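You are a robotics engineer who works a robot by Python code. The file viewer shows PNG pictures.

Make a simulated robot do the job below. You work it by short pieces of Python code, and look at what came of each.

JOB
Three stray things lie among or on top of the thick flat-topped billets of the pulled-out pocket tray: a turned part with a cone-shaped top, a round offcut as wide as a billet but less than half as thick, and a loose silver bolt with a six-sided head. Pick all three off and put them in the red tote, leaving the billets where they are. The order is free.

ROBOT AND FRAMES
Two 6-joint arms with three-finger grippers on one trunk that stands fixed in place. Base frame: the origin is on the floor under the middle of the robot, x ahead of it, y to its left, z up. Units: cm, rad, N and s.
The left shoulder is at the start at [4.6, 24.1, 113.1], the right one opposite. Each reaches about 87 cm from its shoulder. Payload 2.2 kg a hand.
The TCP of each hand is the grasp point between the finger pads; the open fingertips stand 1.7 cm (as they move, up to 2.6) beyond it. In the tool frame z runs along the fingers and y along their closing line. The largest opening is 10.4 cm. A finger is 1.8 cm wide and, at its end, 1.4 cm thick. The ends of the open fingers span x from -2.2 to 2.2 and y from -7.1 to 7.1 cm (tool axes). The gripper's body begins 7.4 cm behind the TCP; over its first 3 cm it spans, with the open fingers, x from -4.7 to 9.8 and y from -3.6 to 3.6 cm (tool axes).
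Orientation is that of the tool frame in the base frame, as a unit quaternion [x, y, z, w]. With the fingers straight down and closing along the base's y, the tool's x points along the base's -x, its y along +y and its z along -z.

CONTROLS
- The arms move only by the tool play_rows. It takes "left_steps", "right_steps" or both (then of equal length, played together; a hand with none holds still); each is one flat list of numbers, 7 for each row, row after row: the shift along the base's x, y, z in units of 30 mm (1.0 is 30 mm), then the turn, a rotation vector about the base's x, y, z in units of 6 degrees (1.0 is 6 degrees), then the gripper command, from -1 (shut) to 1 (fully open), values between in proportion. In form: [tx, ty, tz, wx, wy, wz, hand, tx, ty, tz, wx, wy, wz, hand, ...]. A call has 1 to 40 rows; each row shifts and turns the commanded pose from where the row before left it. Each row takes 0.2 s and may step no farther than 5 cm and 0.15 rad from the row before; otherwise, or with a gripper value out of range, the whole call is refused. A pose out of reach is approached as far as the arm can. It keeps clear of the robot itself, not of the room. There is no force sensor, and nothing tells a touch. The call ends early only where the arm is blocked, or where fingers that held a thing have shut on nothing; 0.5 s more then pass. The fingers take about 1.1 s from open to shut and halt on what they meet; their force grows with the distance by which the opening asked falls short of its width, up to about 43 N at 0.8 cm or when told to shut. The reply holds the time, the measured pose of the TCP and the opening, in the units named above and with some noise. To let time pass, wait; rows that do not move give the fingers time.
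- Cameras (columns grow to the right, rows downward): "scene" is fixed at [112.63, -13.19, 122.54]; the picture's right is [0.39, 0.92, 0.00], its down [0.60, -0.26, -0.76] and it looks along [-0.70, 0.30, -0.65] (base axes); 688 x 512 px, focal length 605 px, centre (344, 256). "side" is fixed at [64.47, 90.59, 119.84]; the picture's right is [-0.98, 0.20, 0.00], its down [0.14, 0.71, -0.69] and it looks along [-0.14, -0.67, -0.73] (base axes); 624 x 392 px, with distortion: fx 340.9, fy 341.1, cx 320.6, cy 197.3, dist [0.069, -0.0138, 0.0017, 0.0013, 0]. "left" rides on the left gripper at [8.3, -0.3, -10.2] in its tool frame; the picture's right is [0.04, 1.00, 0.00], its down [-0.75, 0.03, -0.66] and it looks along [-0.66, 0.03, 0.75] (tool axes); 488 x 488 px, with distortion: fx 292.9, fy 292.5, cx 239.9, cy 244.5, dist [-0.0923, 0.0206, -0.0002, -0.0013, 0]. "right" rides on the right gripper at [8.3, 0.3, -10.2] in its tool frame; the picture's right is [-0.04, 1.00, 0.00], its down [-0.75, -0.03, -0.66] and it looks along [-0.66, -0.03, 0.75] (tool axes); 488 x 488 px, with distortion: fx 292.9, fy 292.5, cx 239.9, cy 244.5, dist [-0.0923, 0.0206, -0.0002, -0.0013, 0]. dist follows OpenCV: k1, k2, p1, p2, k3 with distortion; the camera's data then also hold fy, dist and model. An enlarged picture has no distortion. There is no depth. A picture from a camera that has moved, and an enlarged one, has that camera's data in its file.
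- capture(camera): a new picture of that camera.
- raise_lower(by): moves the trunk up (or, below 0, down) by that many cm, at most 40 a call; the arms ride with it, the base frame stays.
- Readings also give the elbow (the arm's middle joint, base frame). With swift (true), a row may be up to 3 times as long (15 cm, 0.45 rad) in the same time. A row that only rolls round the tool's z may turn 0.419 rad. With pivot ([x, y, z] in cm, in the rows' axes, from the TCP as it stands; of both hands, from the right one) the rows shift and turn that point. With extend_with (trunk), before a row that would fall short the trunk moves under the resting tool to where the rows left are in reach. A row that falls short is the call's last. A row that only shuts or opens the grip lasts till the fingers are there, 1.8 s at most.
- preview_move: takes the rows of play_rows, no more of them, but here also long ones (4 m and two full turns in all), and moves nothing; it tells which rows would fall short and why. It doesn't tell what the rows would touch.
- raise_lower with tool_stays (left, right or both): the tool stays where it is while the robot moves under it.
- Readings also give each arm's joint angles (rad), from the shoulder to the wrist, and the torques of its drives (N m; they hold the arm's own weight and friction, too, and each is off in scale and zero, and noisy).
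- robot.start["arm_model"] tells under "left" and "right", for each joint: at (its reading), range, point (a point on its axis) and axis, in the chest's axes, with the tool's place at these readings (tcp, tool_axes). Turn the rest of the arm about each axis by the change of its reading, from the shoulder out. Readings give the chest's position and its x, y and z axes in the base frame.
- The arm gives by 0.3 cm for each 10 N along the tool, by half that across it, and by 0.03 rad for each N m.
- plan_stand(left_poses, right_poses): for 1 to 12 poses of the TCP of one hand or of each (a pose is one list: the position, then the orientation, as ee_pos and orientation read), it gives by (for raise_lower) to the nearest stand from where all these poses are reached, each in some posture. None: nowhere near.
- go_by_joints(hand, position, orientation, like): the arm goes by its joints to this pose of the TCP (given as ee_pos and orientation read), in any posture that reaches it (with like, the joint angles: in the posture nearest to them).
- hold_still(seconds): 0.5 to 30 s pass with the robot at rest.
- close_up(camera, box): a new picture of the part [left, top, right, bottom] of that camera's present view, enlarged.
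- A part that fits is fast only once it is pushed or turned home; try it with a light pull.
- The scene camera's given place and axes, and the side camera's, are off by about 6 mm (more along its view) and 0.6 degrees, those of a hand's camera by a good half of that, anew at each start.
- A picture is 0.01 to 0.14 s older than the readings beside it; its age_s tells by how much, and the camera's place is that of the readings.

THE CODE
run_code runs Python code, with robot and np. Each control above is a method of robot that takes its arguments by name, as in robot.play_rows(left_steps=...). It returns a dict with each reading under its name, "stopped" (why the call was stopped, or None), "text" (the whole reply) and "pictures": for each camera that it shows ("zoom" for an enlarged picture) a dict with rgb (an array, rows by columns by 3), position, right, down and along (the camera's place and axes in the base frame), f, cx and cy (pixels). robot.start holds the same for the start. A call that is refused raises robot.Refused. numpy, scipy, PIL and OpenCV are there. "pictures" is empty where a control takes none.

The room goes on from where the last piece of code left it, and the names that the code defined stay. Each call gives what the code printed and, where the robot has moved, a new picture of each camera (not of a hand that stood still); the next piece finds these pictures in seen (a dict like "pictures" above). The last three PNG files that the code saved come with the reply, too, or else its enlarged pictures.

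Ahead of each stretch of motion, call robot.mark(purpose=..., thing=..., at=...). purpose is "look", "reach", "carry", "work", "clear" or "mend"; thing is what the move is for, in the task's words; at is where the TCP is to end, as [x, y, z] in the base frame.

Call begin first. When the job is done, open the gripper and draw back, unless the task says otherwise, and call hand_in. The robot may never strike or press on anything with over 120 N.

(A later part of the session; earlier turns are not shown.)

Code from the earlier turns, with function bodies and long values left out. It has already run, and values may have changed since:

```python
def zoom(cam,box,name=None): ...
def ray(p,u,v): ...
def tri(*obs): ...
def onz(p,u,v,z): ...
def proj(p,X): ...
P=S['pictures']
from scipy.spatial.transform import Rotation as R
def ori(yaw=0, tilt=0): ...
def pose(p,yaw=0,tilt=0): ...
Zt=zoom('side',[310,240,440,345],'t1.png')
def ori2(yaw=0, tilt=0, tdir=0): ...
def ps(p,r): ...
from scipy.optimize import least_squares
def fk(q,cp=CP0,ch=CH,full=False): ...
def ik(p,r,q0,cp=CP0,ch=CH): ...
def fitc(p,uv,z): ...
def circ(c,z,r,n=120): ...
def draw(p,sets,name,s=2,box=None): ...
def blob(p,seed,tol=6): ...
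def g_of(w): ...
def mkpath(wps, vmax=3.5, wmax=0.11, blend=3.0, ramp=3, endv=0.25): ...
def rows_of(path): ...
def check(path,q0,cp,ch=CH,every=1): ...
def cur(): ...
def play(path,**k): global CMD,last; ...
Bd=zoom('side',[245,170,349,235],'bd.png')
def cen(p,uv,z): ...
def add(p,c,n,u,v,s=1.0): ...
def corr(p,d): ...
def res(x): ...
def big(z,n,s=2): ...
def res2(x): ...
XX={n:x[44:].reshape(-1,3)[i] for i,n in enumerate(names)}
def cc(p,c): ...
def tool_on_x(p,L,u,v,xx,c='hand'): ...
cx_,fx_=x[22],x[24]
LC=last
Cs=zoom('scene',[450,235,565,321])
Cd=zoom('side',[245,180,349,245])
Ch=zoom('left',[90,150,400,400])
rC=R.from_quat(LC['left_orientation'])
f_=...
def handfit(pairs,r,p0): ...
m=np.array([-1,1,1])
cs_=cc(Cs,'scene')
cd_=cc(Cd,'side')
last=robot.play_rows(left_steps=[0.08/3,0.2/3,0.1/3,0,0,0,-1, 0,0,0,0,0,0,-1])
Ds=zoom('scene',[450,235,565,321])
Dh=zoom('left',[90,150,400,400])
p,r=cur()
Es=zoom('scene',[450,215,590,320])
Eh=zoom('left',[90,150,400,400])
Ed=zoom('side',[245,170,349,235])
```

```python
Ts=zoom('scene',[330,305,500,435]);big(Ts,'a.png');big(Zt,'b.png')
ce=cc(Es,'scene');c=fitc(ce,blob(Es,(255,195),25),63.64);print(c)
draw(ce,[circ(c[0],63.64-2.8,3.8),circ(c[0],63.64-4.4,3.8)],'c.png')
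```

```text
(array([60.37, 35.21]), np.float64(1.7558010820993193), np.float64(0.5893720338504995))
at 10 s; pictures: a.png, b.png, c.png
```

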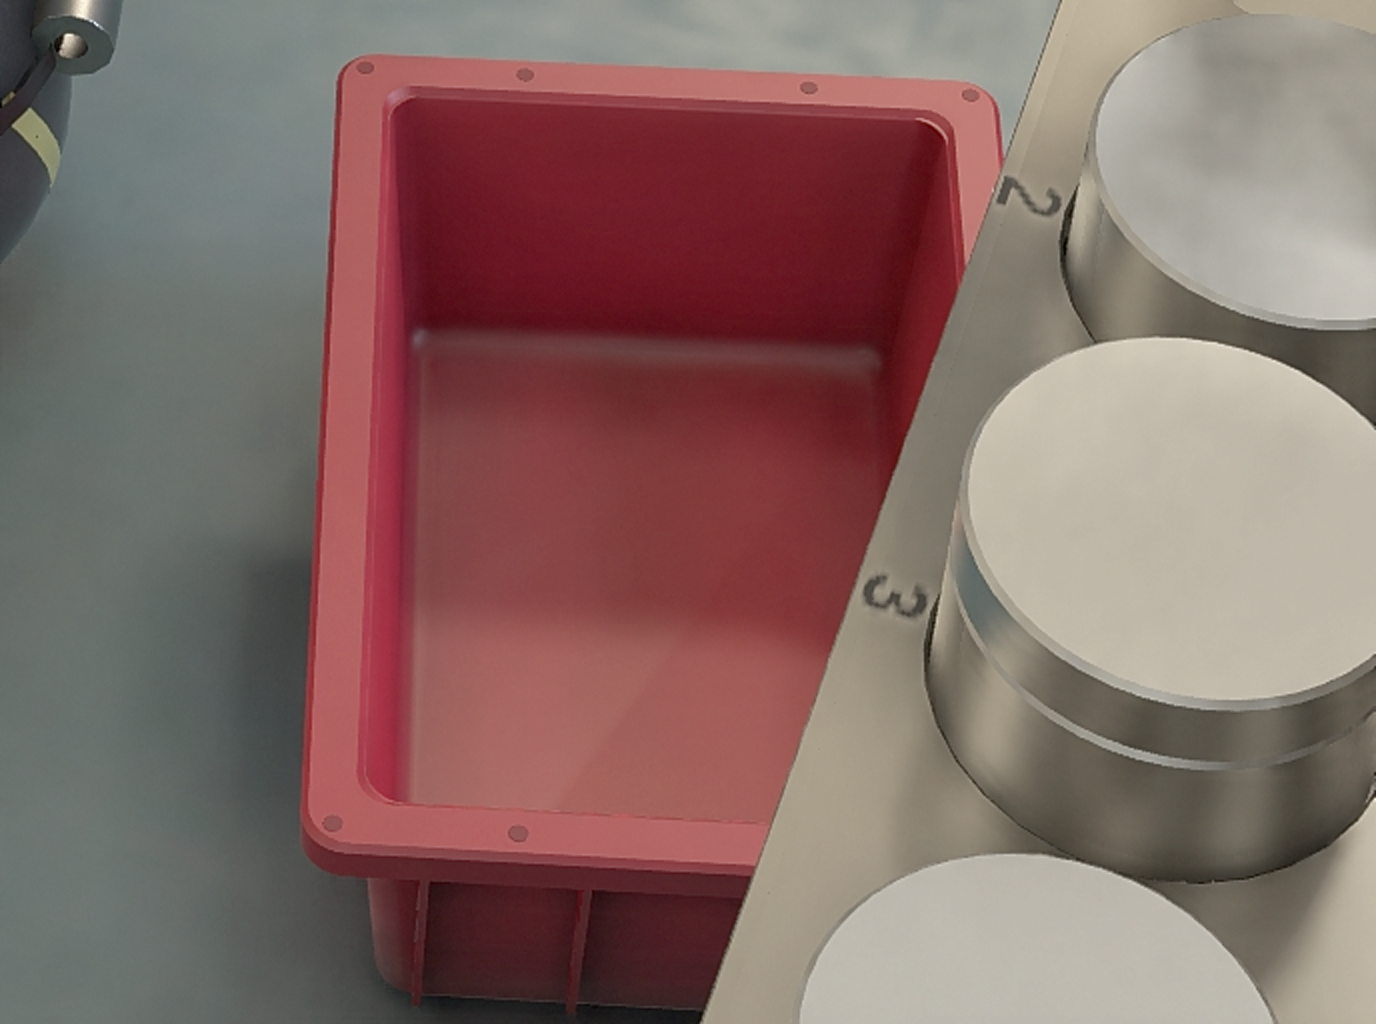

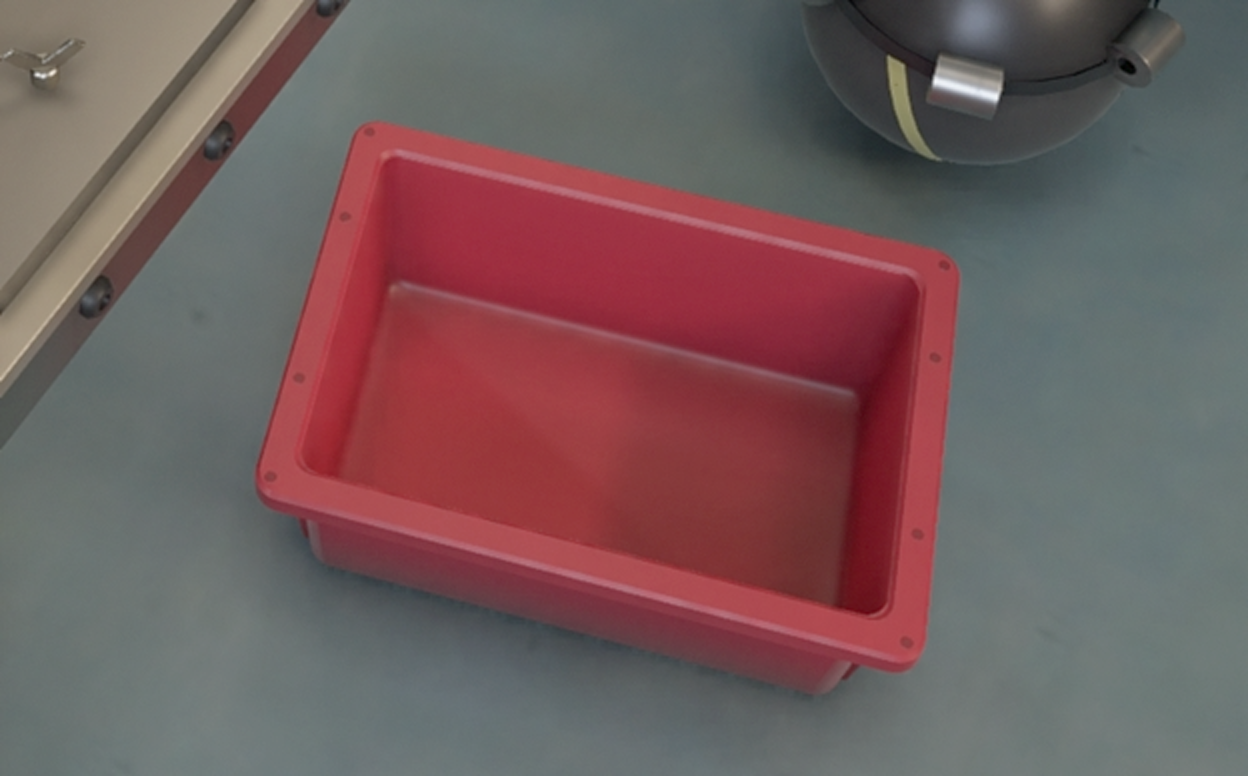

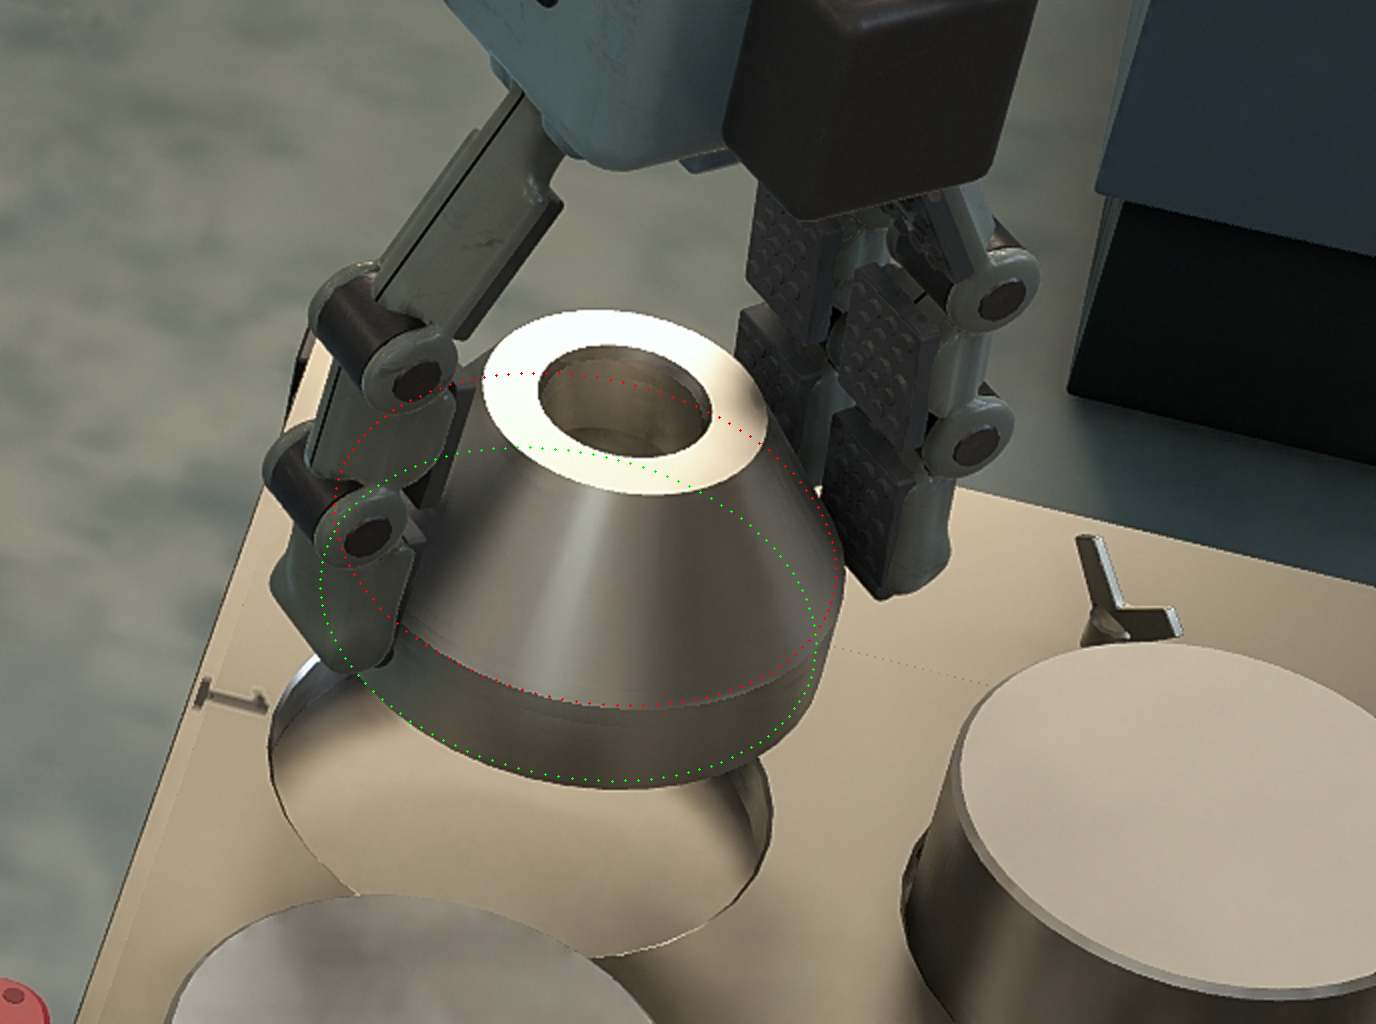

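```python
ts=cc(Ts,'scene');td=cc(Zt,'side');tl=cc(P['left'],'hand')
TP=[]
for a,b,c in [((365,67),(943,264),None),((525,75),(935,357),None),((808,88),(917,534),(720,23)),((970,95),(906,642),(784,68)),((332,823),(369,131),(395,297)),((518,833),(345,217),(452,328)),(None,(270,477),(608,407)),(None,(299,378),(554,380))]:
    o=[]
    if a:o.append((ts,a[0]/2,a[1]/2))
    o.append((td,b[0]/2,b[1]/2))
    if c:o.append((tl,c[0]/3,c[1]/3))
    t=tri(*o);TP.append(t[0]);print(t)
print('floor corner',tri((ts,417/2,340/2),(td,855/2,395/2)),tri((td,397/2,285/2),(tl,458/3,253/3)),tri((ts,880/2,355/2),(tl,738/3,70/3)))
print('rib foot',onz(ts,416/2,1005/2,0),onz(ts,570/2,1014/2,0))
TC=(TP[0]+TP[3]+TP[4]+TP[6])/4;ul=(TP[4]+TP[6]-TP[0]-TP[3])/2;print(TC,np.linalg.norm(ul),np.degrees(np.arctan2(ul[1],ul[0])))
ul[2]=0;ul/=np.linalg.norm(ul);uw=np.array([-ul[1],ul[0],0])
def tloc(X): return np.array([(X-TC)@ul,(X-TC)@uw,X[2]])
for u,v in [(383,150),(922,275),(885,620),(297,470)]: print('inner rim',tloc(onz(td,u/2,v/2,TC[2])))
print('floor',tloc(tri((ts,417/2,340/2),(td,855/2,395/2))[0]),tloc(onz(ts,416/2,1005/2,0)))
# tray frame corner
print('frame',tri((cc(Bd,'side'),1203/2,603/2),(tl,515/3,690/3)),tri((cc(Bd,'side'),1195/2,755/2),(tl,548/3,631/3)))
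```

```text
(array([18.02, 33.74, 10.46]), [0.07, 0.07])
(array([20.3 , 38.34, 10.37]), [0.04, 0.04])
(array([24.59, 46.44, 10.48]), [0.14, 0.1, 0.15])
(array([26.99, 51.02, 10.56]), [0.17, 0.13, 0.19])
(array([43.66, 20.82, 10.47]), [0.18, 0.06, 0.15])
(array([46.01, 25.34, 10.49]), [0.13, 0.18, 0.15])
(array([52.49, 37.97, 10.25]), [0.1, 0.1])
(array([50.17, 33.51, 10.54]), [0.12, 0.12])
floor corner (array([20.86, 34.51, -0.27]), [0.0, 0.0]) (array([42.51, 23.86,  0.16]), [0.12, 0.12]) (array([27.93, 48.04,  0.23]), [0.03, 0.03])
rib foot [43.77 23.48  0.  ] [45.84 27.49  0.  ]
[35.29 35.89 10.44] 28.67852201561302 -26.922447115618866
inner rim [13.31 -8.7  10.44]
inner rim [-13.46  -8.79  10.44]
inner rim [-13.41   8.97  10.44]
inner rim [13.18  9.13 10.44]
floor [-12.24  -7.76  -0.27] [13.18 -7.22  0.  ]
frame (array([48.6 , 38.54, 54.68]), [0.22, 0.22]) (array([48.62, 39.2 , 50.13]), [0.07, 0.07])
at 10 s; pictures: none, as the robot has not moved
```

```python
Ga=zoom('scene',[465,130,585,220]);Gb=zoom('side',[262,125,366,190]);big(Ga,'a.png');big(Gb,'b.png')
PC=TC-7.0*ul;PC[2]=0;print(PC)
p,r=cur()
path=mkpath([(p,r,0),([37,37,62.2],ori2(-12),0),([PC[0]+1,PC[1],46],ori2(-22),0),([PC[0],PC[1],36.5],ori2(-27),0)],vmax=3.0,blend=3.0,ramp=4,endv=0.2)
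def chest(): return np.array(last['chest position']),np.array(last['chest axes']).T
check(path,last['left_joint angles'],*chest())
print(robot.preview_move(left_steps=rows_of(path))['text'])
```

```text
[29.05 39.06  0.  ]
0 [60.36 35.28 62.38] [ 0.82  0.24  0.    1.23  0.2  -1.86 -0.15] err 0.0 dq 0.01 elb [29.26 32.15 77.21]
1 [59.76 35.32 62.38] [ 0.8   0.24  0.    1.26  0.21 -1.88 -0.15] err 0.0 dq 0.03 elb [28.73 32.34 76.81]
2 [58.57 35.41 62.37] [ 0.77  0.25  0.    1.32  0.23 -1.9  -0.15] err 0.0 dq 0.06 elb [27.68 32.74 76.09]
3 [56.79 35.54 62.35] [ 0.71  0.27  0.    1.41  0.26 -1.93 -0.14] err 0.0 dq 0.09 elb [26.11 33.38 75.13]
4 [54.41 35.72 62.33] [ 0.64  0.3   0.    1.51  0.3  -1.96 -0.12] err 0.0 dq 0.11 elb [23.99 34.32 74.09]
5 [51.43 35.94 62.31] [ 0.55  0.34  0.    1.64  0.35 -1.99 -0.1 ] err 0.0 dq 0.12 elb [21.3  35.66 73.14]
6 [48.46 36.16 62.29] [ 0.46  0.39  0.    1.75  0.42 -2.01 -0.06] err 0.0 dq 0.11 elb [18.54 37.2  72.58]
7 [45.48 36.38 62.26] [ 0.38  0.45  0.    1.86  0.49 -2.01 -0.02] err 0.0 dq 0.11 elb [15.7  39.   72.47]
8 [42.53 36.6  62.21] [ 0.28  0.52  0.    1.95  0.57 -1.99  0.03] err 0.0 dq 0.1 elb [12.81 41.04 72.87]
9 [39.73 36.83 61.92] [ 0.19  0.59  0.    2.03  0.64 -1.95  0.08] err 0.0 dq 0.1 elb [ 9.97 43.19 73.78]
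10 [37.42 37.09 60.9 ] [ 0.09  0.65  0.    2.08  0.68 -1.88  0.1 ] err 0.0 dq 0.09 elb [ 7.43 44.84 74.8 ]
11 [35.77 37.41 58.9 ] [ 0.02  0.67  0.    2.08  0.68 -1.8   0.07] err 0.0 dq 0.08 elb [ 5.34 45.39 75.28]
12 [34.5  37.74 56.33] [-0.05  0.66  0.    2.06  0.65 -1.72  0.02] err 0.0 dq 0.08 elb [ 3.63 45.13 75.24]
13 [33.32 38.09 53.62] [-0.1   0.64  0.    2.01  0.61 -1.64 -0.04] err 0.0 dq 0.08 elb [ 2.15 44.53 75.01]
14 [32.16 38.43 50.89] [-0.14  0.61  0.    1.96  0.57 -1.57 -0.11] err 0.0 dq 0.07 elb [ 0.89 43.75 74.7 ]
15 [31.09 38.74 48.14] [-0.16  0.58  0.    1.9   0.54 -1.5  -0.18] err 0.0 dq 0.07 elb [-0.1  42.8  74.28]
16 [30.25 38.95 45.33] [-0.17  0.53  0.    1.83  0.5  -1.43 -0.26] err 0.0 dq 0.08 elb [-0.66 41.57 73.65]
17 [29.72 39.04 42.42] [-0.17  0.49  0.    1.74  0.46 -1.36 -0.34] err 0.0 dq 0.09 elb [-0.73 40.13 72.84]
18 [29.43 39.05 40.06] [-0.15  0.45  0.    1.66  0.44 -1.31 -0.4 ] err 0.0 dq 0.08 elb [-0.47 38.96 72.17]
19 [29.24 39.06 38.28] [-0.14  0.42  0.    1.6   0.42 -1.26 -0.44] err 0.0 dq 0.06 elb [-0.15 38.13 71.7 ]
20 [29.11 39.06 37.09] [-0.13  0.4   0.    1.55  0.41 -1.23 -0.47] err 0.0 dq 0.05 elb [ 0.13 37.6  71.39]
21 [29.05 39.06 36.5 ] [-0.12  0.4   0.    1.53  0.4  -1.22 -0.49] err 0.0 dq 0.02 elb [ 0.29 37.35 71.25]
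every row is in reach
at 10 s; pictures: scene, side, a.png, b.png
```

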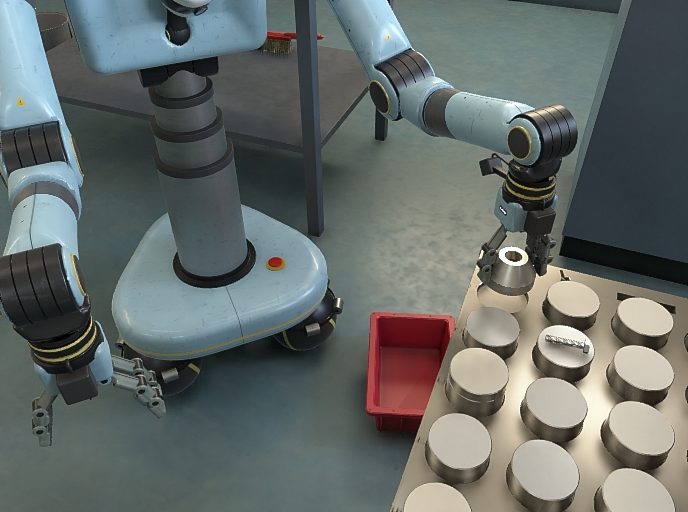

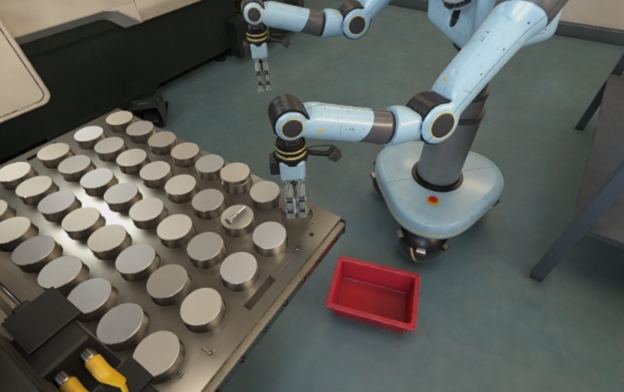

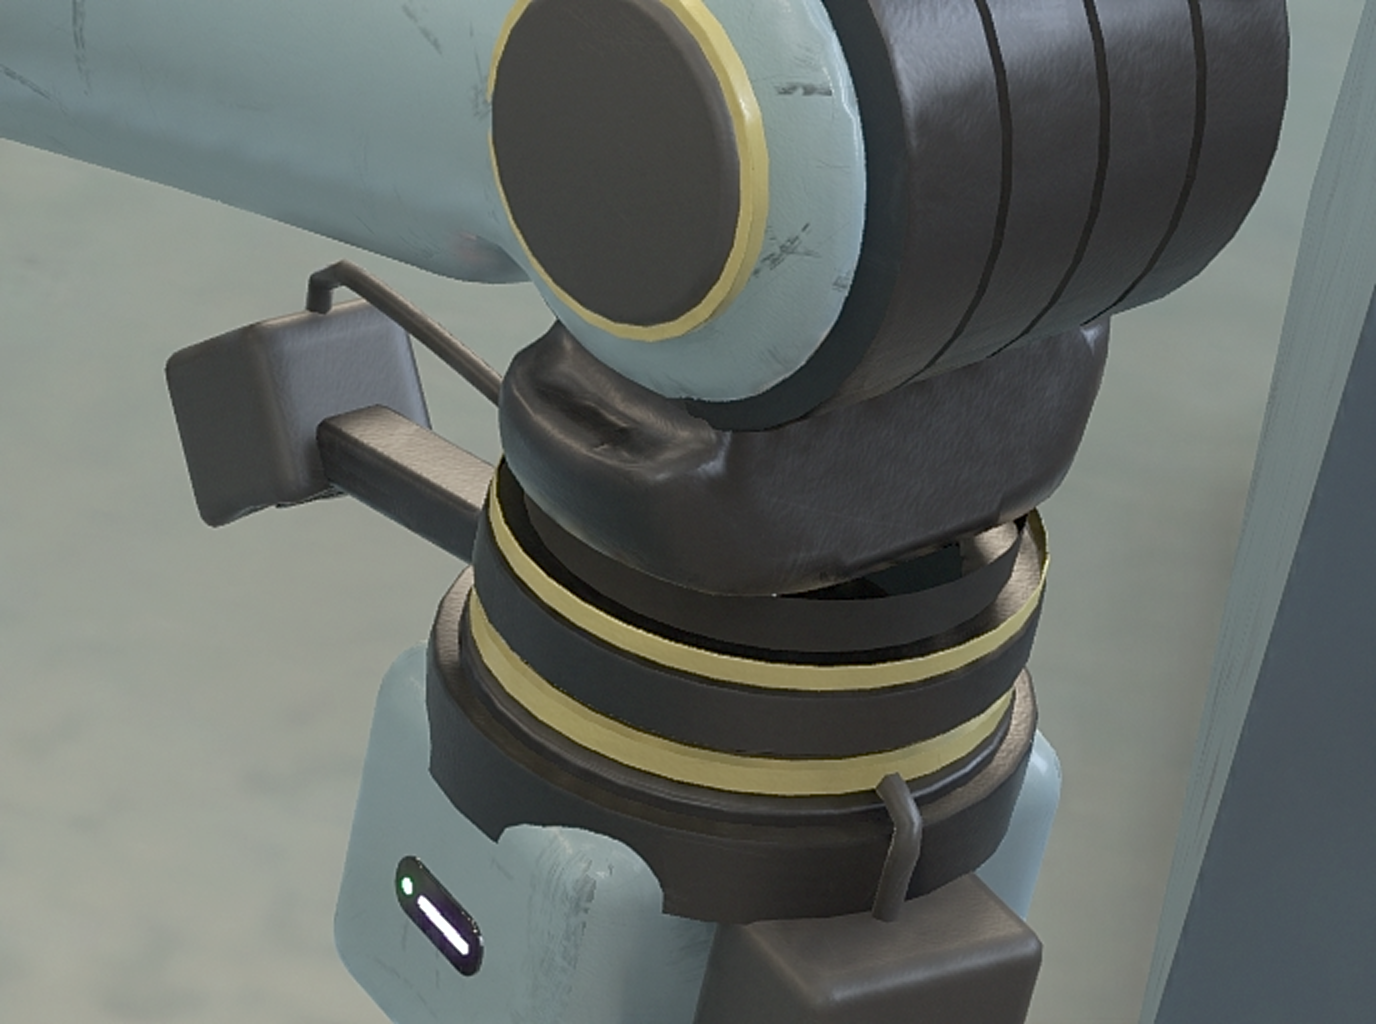

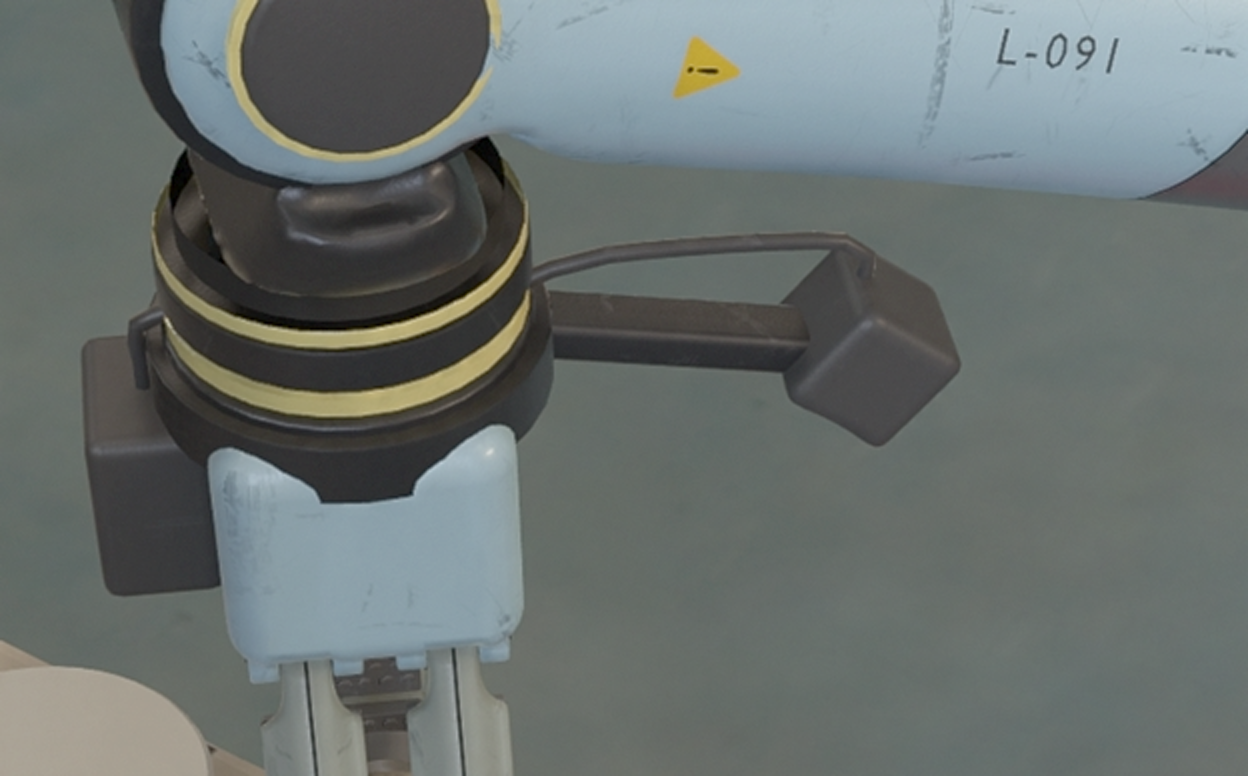

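```python
robot.mark(purpose='carry',thing='turned part with a cone-shaped top',at=[float(PC[0]),float(PC[1]),3.5])
play(path)
LF=last;HF=robot.capture(camera='left')['pictures']['left']
if last['stopped'] is None and last['left_width']>7:
    last=robot.raise_lower(by=-21.5);print(last['text'])
LG=last
big(HF,'a.png')
```

```text
time_s: 14.3
left_ee_pos: [28.99, 39.17, 36.48]
left_orientation: [0.231, 0.973, 0.002, -0.001]
left_width: 7.27
left_joint angles: [-0.115, 0.394, 0.0, 1.525, 0.394, -1.222, -0.482]
left_joint torques: [4.57, 8.55, -1.07, 9.04, -0.11, -0.02, 0.14]
left_elbow: [0.02, 37.2, 71.24]
right_ee_pos: [62.91, -24.16, 61.72]
right_orientation: [0.0, 1.0, 0.0, -0.003]
right_width: 10.37
right_joint angles: [0.895, 0.0, 0.0, 1.119, 0.0, -1.826, 0.0]
right_joint torques: [17.31, 0.37, 0.22, 9.9, 0.18, 0.09, -0.11]
right_elbow: [31.56, -23.99, 78.29]
left joints allow a turn about the tool's z of: [2.443, -3.491]
trunk travel left (down, up): [-22.0, 52.2]
chest position: [5.14, 0.02, 102.69]
chest axes: [[0.9816, -0.0001, -0.1912], [0.0, 1.0, -0.0003], [0.1912, 0.0003, 0.9816]]
time_s: 17.4
left_ee_pos: [29.13, 39.18, 15.17]
left_orientation: [0.231, 0.973, 0.001, -0.002]
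left_width: 7.27
left_joint angles: [-0.028, 0.449, 0.0, 1.667, 0.424, -1.148, -0.419]
left_joint torques: [0.98, 7.79, -0.89, 7.84, -0.15, 0.0, 0.01]
left_elbow: [1.51, 39.01, 51.88]
right_ee_pos: [62.96, -24.01, 40.39]
right_orientation: [0.0, 1.0, -0.001, -0.002]
right_width: 10.37
right_joint angles: [0.974, -0.002, 0.0, 1.504, -0.002, -1.993, 0.0]
right_joint torques: [14.41, 0.2, 0.41, 9.95, -0.09, 0.12, -0.01]
right_elbow: [32.83, -24.09, 51.41]
trunk travel left (down, up): [-0.5, 73.7]
chest position: [12.19, 0.03, 81.36]
chest axes: [[0.8846, -0.0001, -0.4664], [0.0, 1.0, -0.0003], [0.4664, 0.0002, 0.8846]]
at 17 s; pictures: scene, right, left, side, a.png
```

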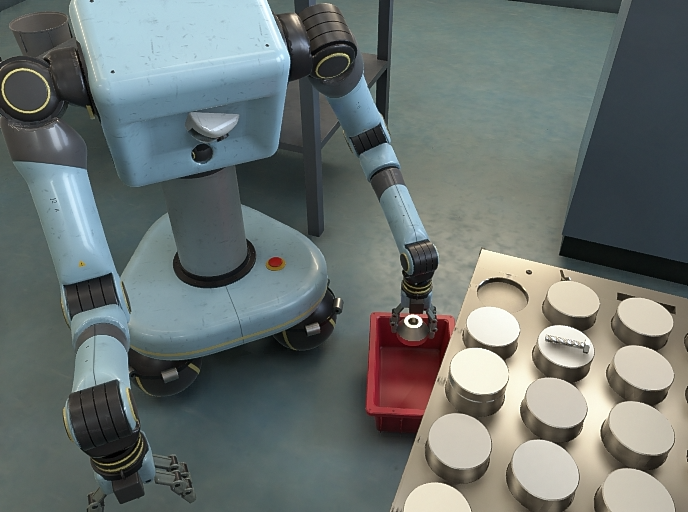

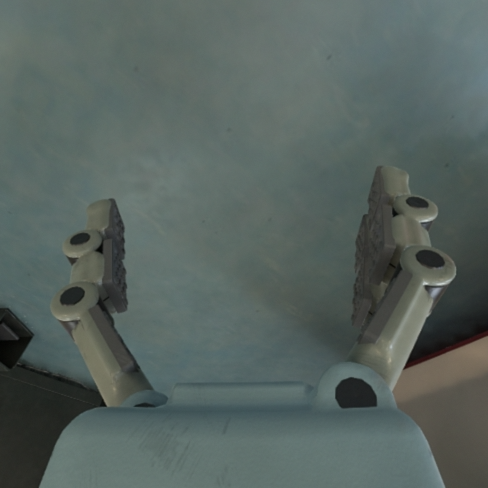

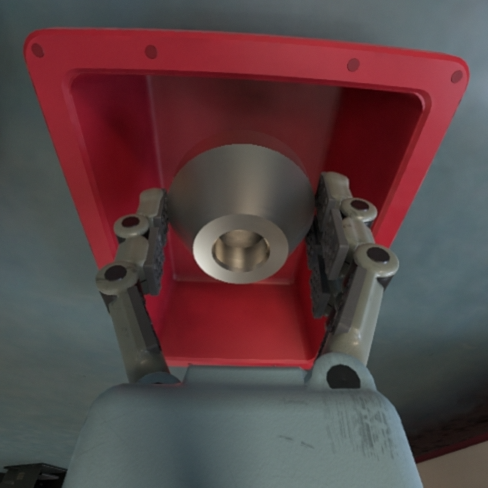

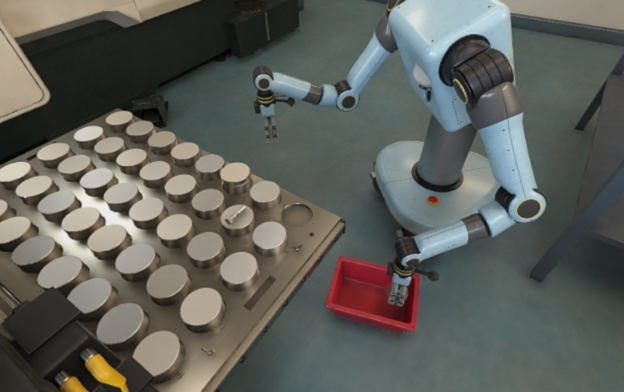

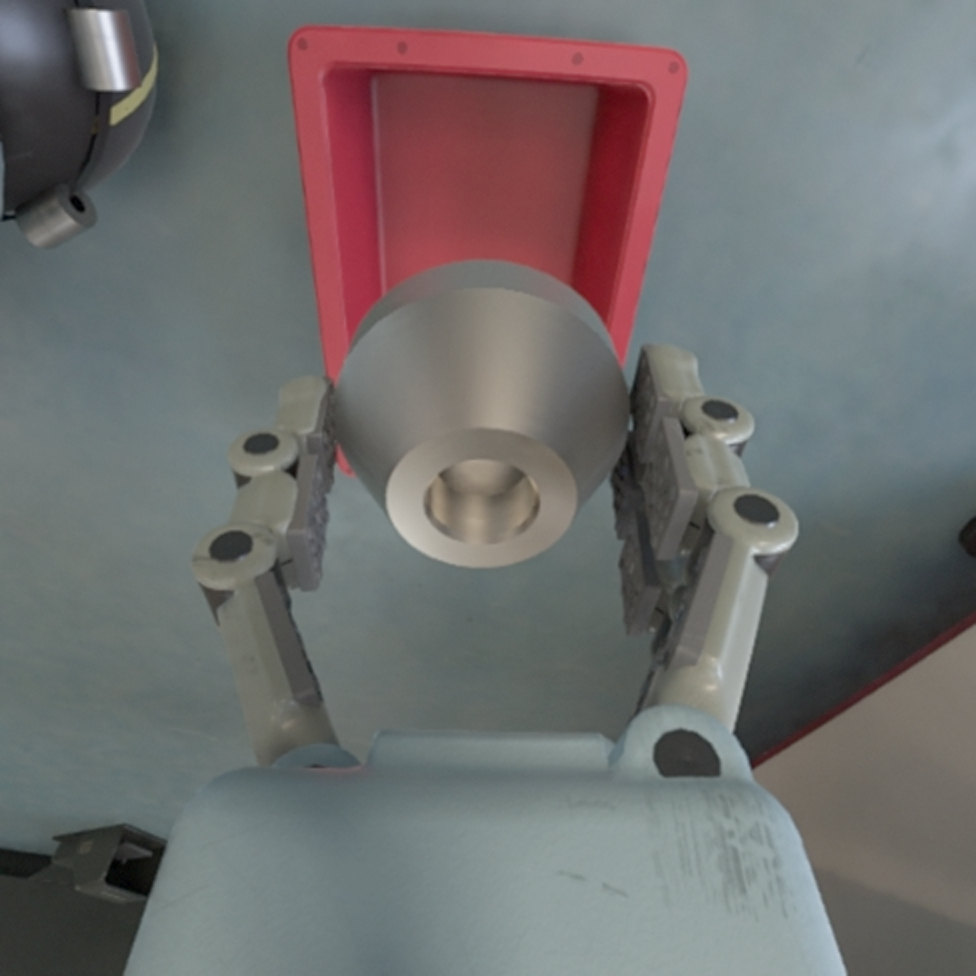

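```python
HG=seen['left'];hg=cc(HG,'hand');hf=cc(HF,'hand')
for a,b,i in [((37,50),(302,44),0),((151,52),(402,48),1),((353,65),(577,59),2),((456.5,76.5),(673,68),3)]:
    print(tri((hg,*a),(hf,b[0]/2,b[1]/2)),onz(hg,*a,10.45),onz(hf,b[0]/2,b[1]/2,10.45),TP[i])
print('floor corner',tri((hg,174,279),(td,397/2,285/2),(tl,458/3,253/3)))
Gs=zoom('scene',[360,280,475,366]);Gd=zoom('side',[345,255,449,320]);big(Gs,'a.png');big(Gd,'b.png')
cp,ch=chest()
for n,p,r in [('place',[29.05,39.06,3.4],ori2(-27)),('far',[43,32,3],ori2(-27)),('far10',[43,32,3],ori2(-27,10,-27))]+[(f'off{t}',[74,21.3,z],ori2(0,t,0)) for t in (0,5,8,10,12) for z in (61,65)]+[(f'bolt{t}',[74.3,35.3,z],ori2(46,t,46)) for t in (0,5,10,15) for z in (61,65)]+[(f'mid{t}',[xx,32,65],ori2(0,t,0)) for t in (20,30,40) for xx in (35,45,55,65)]:
    q,e=ik(np.array(p,float),r,[1.2,0.3,0,1,0.2,-1.5,0],cp,ch)
    print(' ',n,p,q,round(e,2),fk(q,cp,ch,full=True)[2][3])
```

```text
(array([18.6 , 33.74, 10.74]), [0.12, 0.12]) [18.67 33.53 10.45] [18.47 33.7  10.45] [18.02 33.74 10.46]
(array([21.  , 38.34, 10.54]), [0.15, 0.15]) [21.14 38.31 10.45] [20.85 38.33 10.45] [20.3  38.34 10.37]
(array([24.85, 46.23, 12.45]), [0.07, 0.07]) [25.44 46.68 10.45] [25.02 46.49 10.45] [24.59 46.44 10.48]
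(array([27.23, 50.73, 11.77]), [0.08, 0.08]) [27.86 51.43 10.45] [27.4  51.09 10.45] [26.99 51.02 10.56]
floor corner (array([42.53, 24.16,  1.09]), [0.19, 0.3, 0.21])
  place [29.05, 39.06, 3.4] [ 0.21  0.29  0.    1.08  0.38 -0.83 -0.65] 0.0 [ 8.04 33.99 47.98]
  far [43, 32, 3] [ 0.61  0.13  0.    0.73  0.17 -0.86 -0.6 ] 0.0 [21.1  28.64 47.07]
  far10 [43, 32, 3] [ 0.51  0.17  0.    0.83  0.37 -0.73 -0.72] 0.0 [17.86 29.77 46.7 ]
  off0 [74, 21.3, 61] [ 1.69 -0.05  0.    0.8  -0.02 -2.01  0.04] 3.02 [46.99 22.37 70.95]
  off0 [74, 21.3, 65] [ 1.84 -0.05  0.    0.62 -0.01 -2.01  0.04] 3.82 [48.05 22.44 76.03]
  off5 [74, 21.3, 61] [ 1.58 -0.06  0.    1.02 -0.03 -2.01  0.03] 2.89 [45.73 22.21 67.35]
  off5 [74, 21.3, 65] [ 1.72 -0.05  0.    0.86 -0.03 -2.01  0.04] 4.16 [47.24 22.29 71.88]
  off8 [74, 21.3, 61] [ 1.52 -0.06  0.    1.14 -0.04 -2.01  0.03] 2.54 [44.89 22.1  65.5 ]
  off8 [74, 21.3, 65] [ 1.64 -0.06  0.    1.01 -0.04 -2.01  0.03] 4.03 [46.48 22.17 69.35]
  off10 [74, 21.3, 61] [ 1.48 -0.06  0.    1.21 -0.05 -2.01  0.02] 2.22 [44.35 22.02 64.45]
  off10 [74, 21.3, 65] [ 1.59 -0.06  0.    1.11 -0.04 -2.01  0.03] 3.82 [45.92 22.08 67.86]
  off12 [74, 21.3, 61] [ 1.45 -0.06  0.    1.27 -0.05 -2.01  0.02] 1.83 [43.84 21.95 63.52]
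  off12 [74, 21.3, 65] [ 1.55 -0.06  0.    1.19 -0.05 -2.01  0.02] 3.52 [45.38 21.99 66.57]
  bolt0 [74.3, 35.3, 61] [ 1.69  0.2   0.    0.79  0.08 -2.01  0.65] 1.79 [46.42 30.87 71.2 ]
  bolt0 [74.3, 35.3, 65] [ 1.83  0.19  0.    0.64  0.05 -2.01  0.64] 2.61 [47.43 30.66 75.82]
  bolt5 [74.3, 35.3, 61] [ 1.61  0.18  0.    0.95  0.03 -2.01  0.65] 1.79 [45.68 30.44 68.67]
  bolt5 [74.3, 35.3, 65] [ 1.74  0.18  0.    0.81  0.   -2.01  0.64] 2.92 [47.   30.22 72.97]
  bolt10 [74.3, 35.3, 61] [ 1.54  0.17  0.    1.1  -0.03 -2.01  0.65] 1.44 [44.81 29.94 66.35]
  bolt10 [74.3, 35.3, 65] [ 1.65  0.17  0.    0.98 -0.05 -2.01  0.63] 2.84 [46.27 29.76 70.01]
  bolt15 [74.3, 35.3, 61] [ 1.47  0.15  0.    1.23 -0.09 -2.01  0.64] 0.78 [43.95 29.35 64.39]
  bolt15 [74.3, 35.3, 65] [ 1.57  0.15  0.    1.14 -0.11 -2.01  0.62] 2.35 [45.4  29.22 67.41]
  mid20 [35, 32, 65] [ 0.79  1.57  0.    2.51  1.68 -1.6   0.94] 8.13 [16.84 58.45 81.33]
  mid20 [45, 32, 65] [ 0.88  1.04  0.    2.51  1.3  -2.01  0.9 ] 1.05 [23.4  53.81 65.75]
  mid20 [55, 32, 65] [ 0.93  0.82  0.    2.28  1.04 -2.01  0.6 ] 4.31 [26.79 49.26 60.7 ]
  mid20 [65, 32, 65] [ 1.13  0.43  0.    1.88  0.55 -2.01  0.18] 5.7 [35.2  38.37 57.41]
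  mid30 [35, 32, 65] [ 0.8   1.57  0.    2.51  1.59 -1.54  0.94] 11.07 [16.83 58.45 81.37]
  mid30 [45, 32, 65] [ 0.83  1.12  0.    2.51  1.22 -1.84  0.87] 3.47 [21.95 54.96 67.34]
  mid30 [55, 32, 65] [ 0.92  0.73  0.    2.35  0.86 -2.01  0.56] 1.7 [27.47 47.09 58.64]
  mid30 [65, 32, 65] [ 1.11  0.39  0.    1.99  0.46 -2.01  0.18] 2.11 [35.05 37.16 56.57]
  mid40 [35, 32, 65] [ 0.79  1.57  0.    2.51  1.49 -1.46  0.94] 14.04 [16.84 58.45 81.33]
  mid40 [45, 32, 65] [ 0.59  1.57  0.    2.51  1.19 -1.26  0.99] 6.11 [16.97 58.45 80.63]
  mid40 [55, 32, 65] [ 0.86  0.71  0.    2.44  0.71 -1.92  0.55] 0.0 [26.24 46.39 57.23]
  mid40 [65, 32, 65] [ 1.05  0.38  0.    2.1   0.41 -1.93  0.2 ] 0.0 [33.64 36.96 55.29]
at 17 s; pictures: a.png, b.png
```

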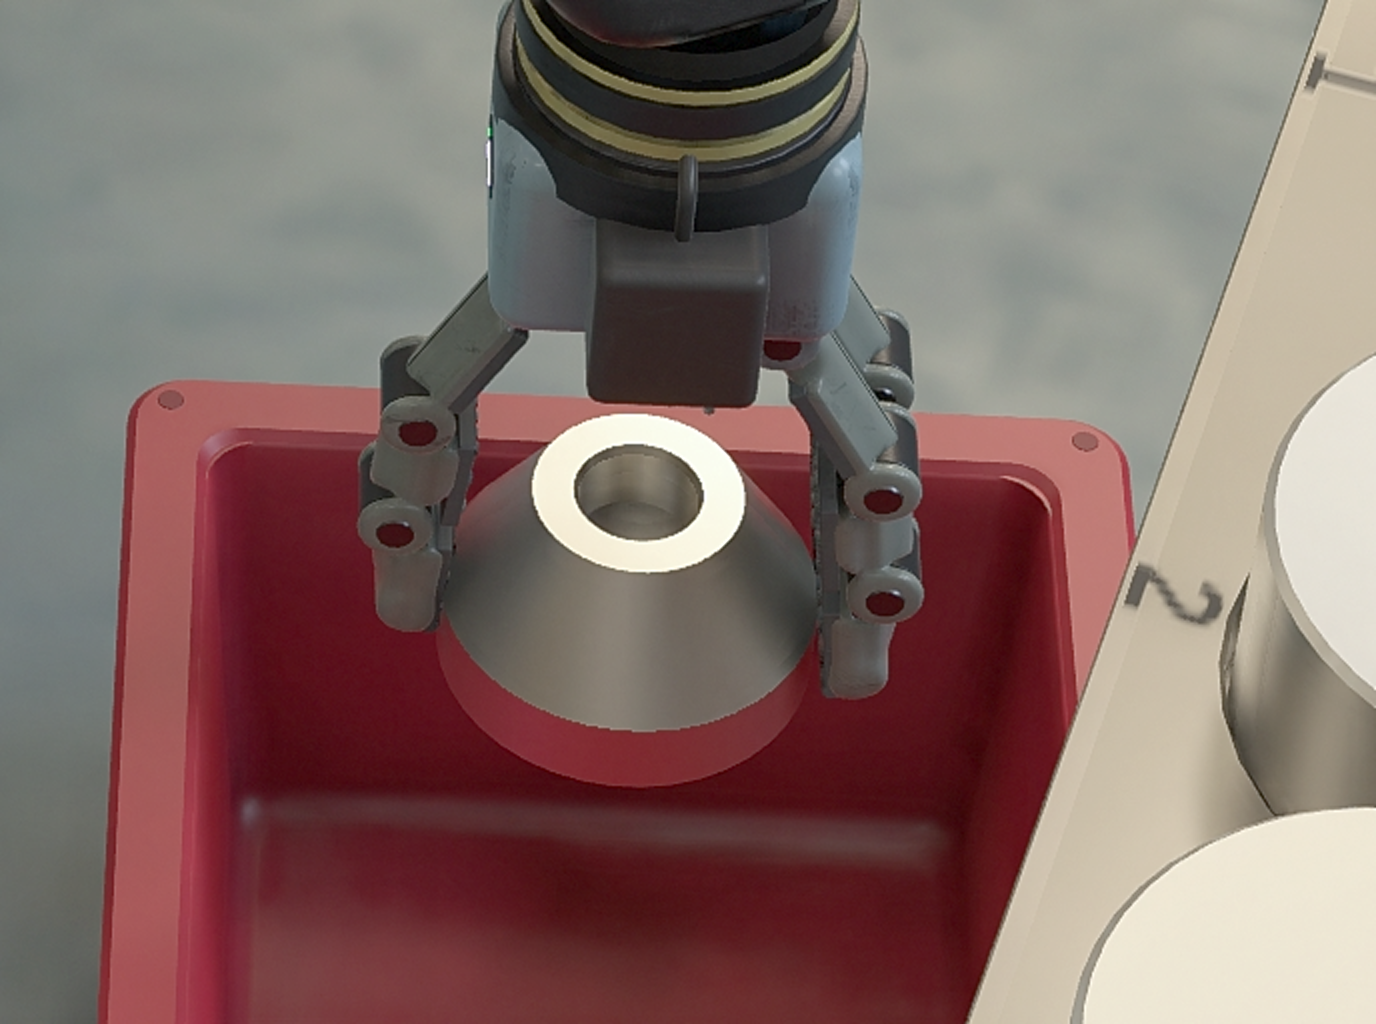

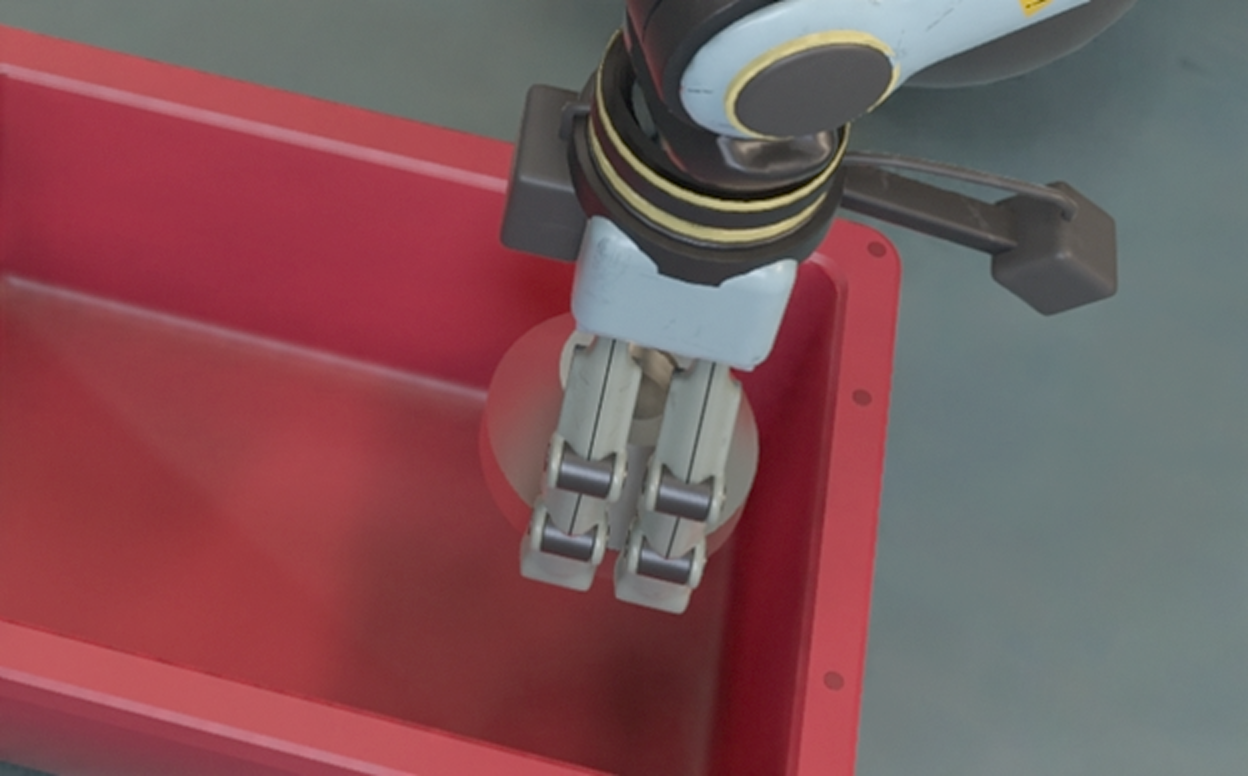

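```python
robot.mark(purpose='carry',thing='turned part with a cone-shaped top',at=[29.2,39.1,3.55])
p,r=cur()
zs=[p[2],14.3,12.6,10.3,8.0,6.2,5.0,4.25,3.8,3.55]
path=[(np.array([np.interp(z,[3.55,p[2]],[29.2,p[0]]),np.interp(z,[3.55,p[2]],[39.1,p[1]]),z]),r,0) for z in zs]
play(path);LH=last
Hs=zoom('scene',[355,310,470,396]);Hh=zoom('left',[90,100,400,400]);big(Hs,'a.png');big(Hh,'b.png')
```

```text
time_s: 19.5
left_ee_pos: [29.08, 39.03, 3.72]
left_orientation: [0.231, 0.973, 0.001, -0.003]
left_width: 7.27
left_joint angles: [0.204, 0.295, 0.0, 1.11, 0.374, -0.857, -0.635]
left_joint torques: [2.24, 6.7, -1.1, 5.43, -0.12, 0.54, 0.14]
left_elbow: [7.48, 33.92, 47.94]
right_ee_pos: [62.75, -24.18, 40.33]
right_orientation: [0.0, 1.0, 0.0, -0.002]
right_width: 10.37
right_joint angles: [0.972, -0.002, 0.0, 1.503, -0.003, -1.991, 0.0]
right_joint torques: [14.31, 0.69, -0.04, 9.14, 0.1, 0.05, -0.1]
right_elbow: [32.6, -24.13, 51.47]
left joints allow a turn about the tool's z of: [2.269, -3.665]
trunk travel left (down, up): [-0.5, 73.7]
chest position: [12.14, -0.02, 81.38]
chest axes: [[0.8849, 0.0002, -0.4658], [-0.0001, 1.0, 0.0004], [0.4658, -0.0003, 0.8849]]
at 19 s; pictures: scene, left, side, a.png, b.png
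```

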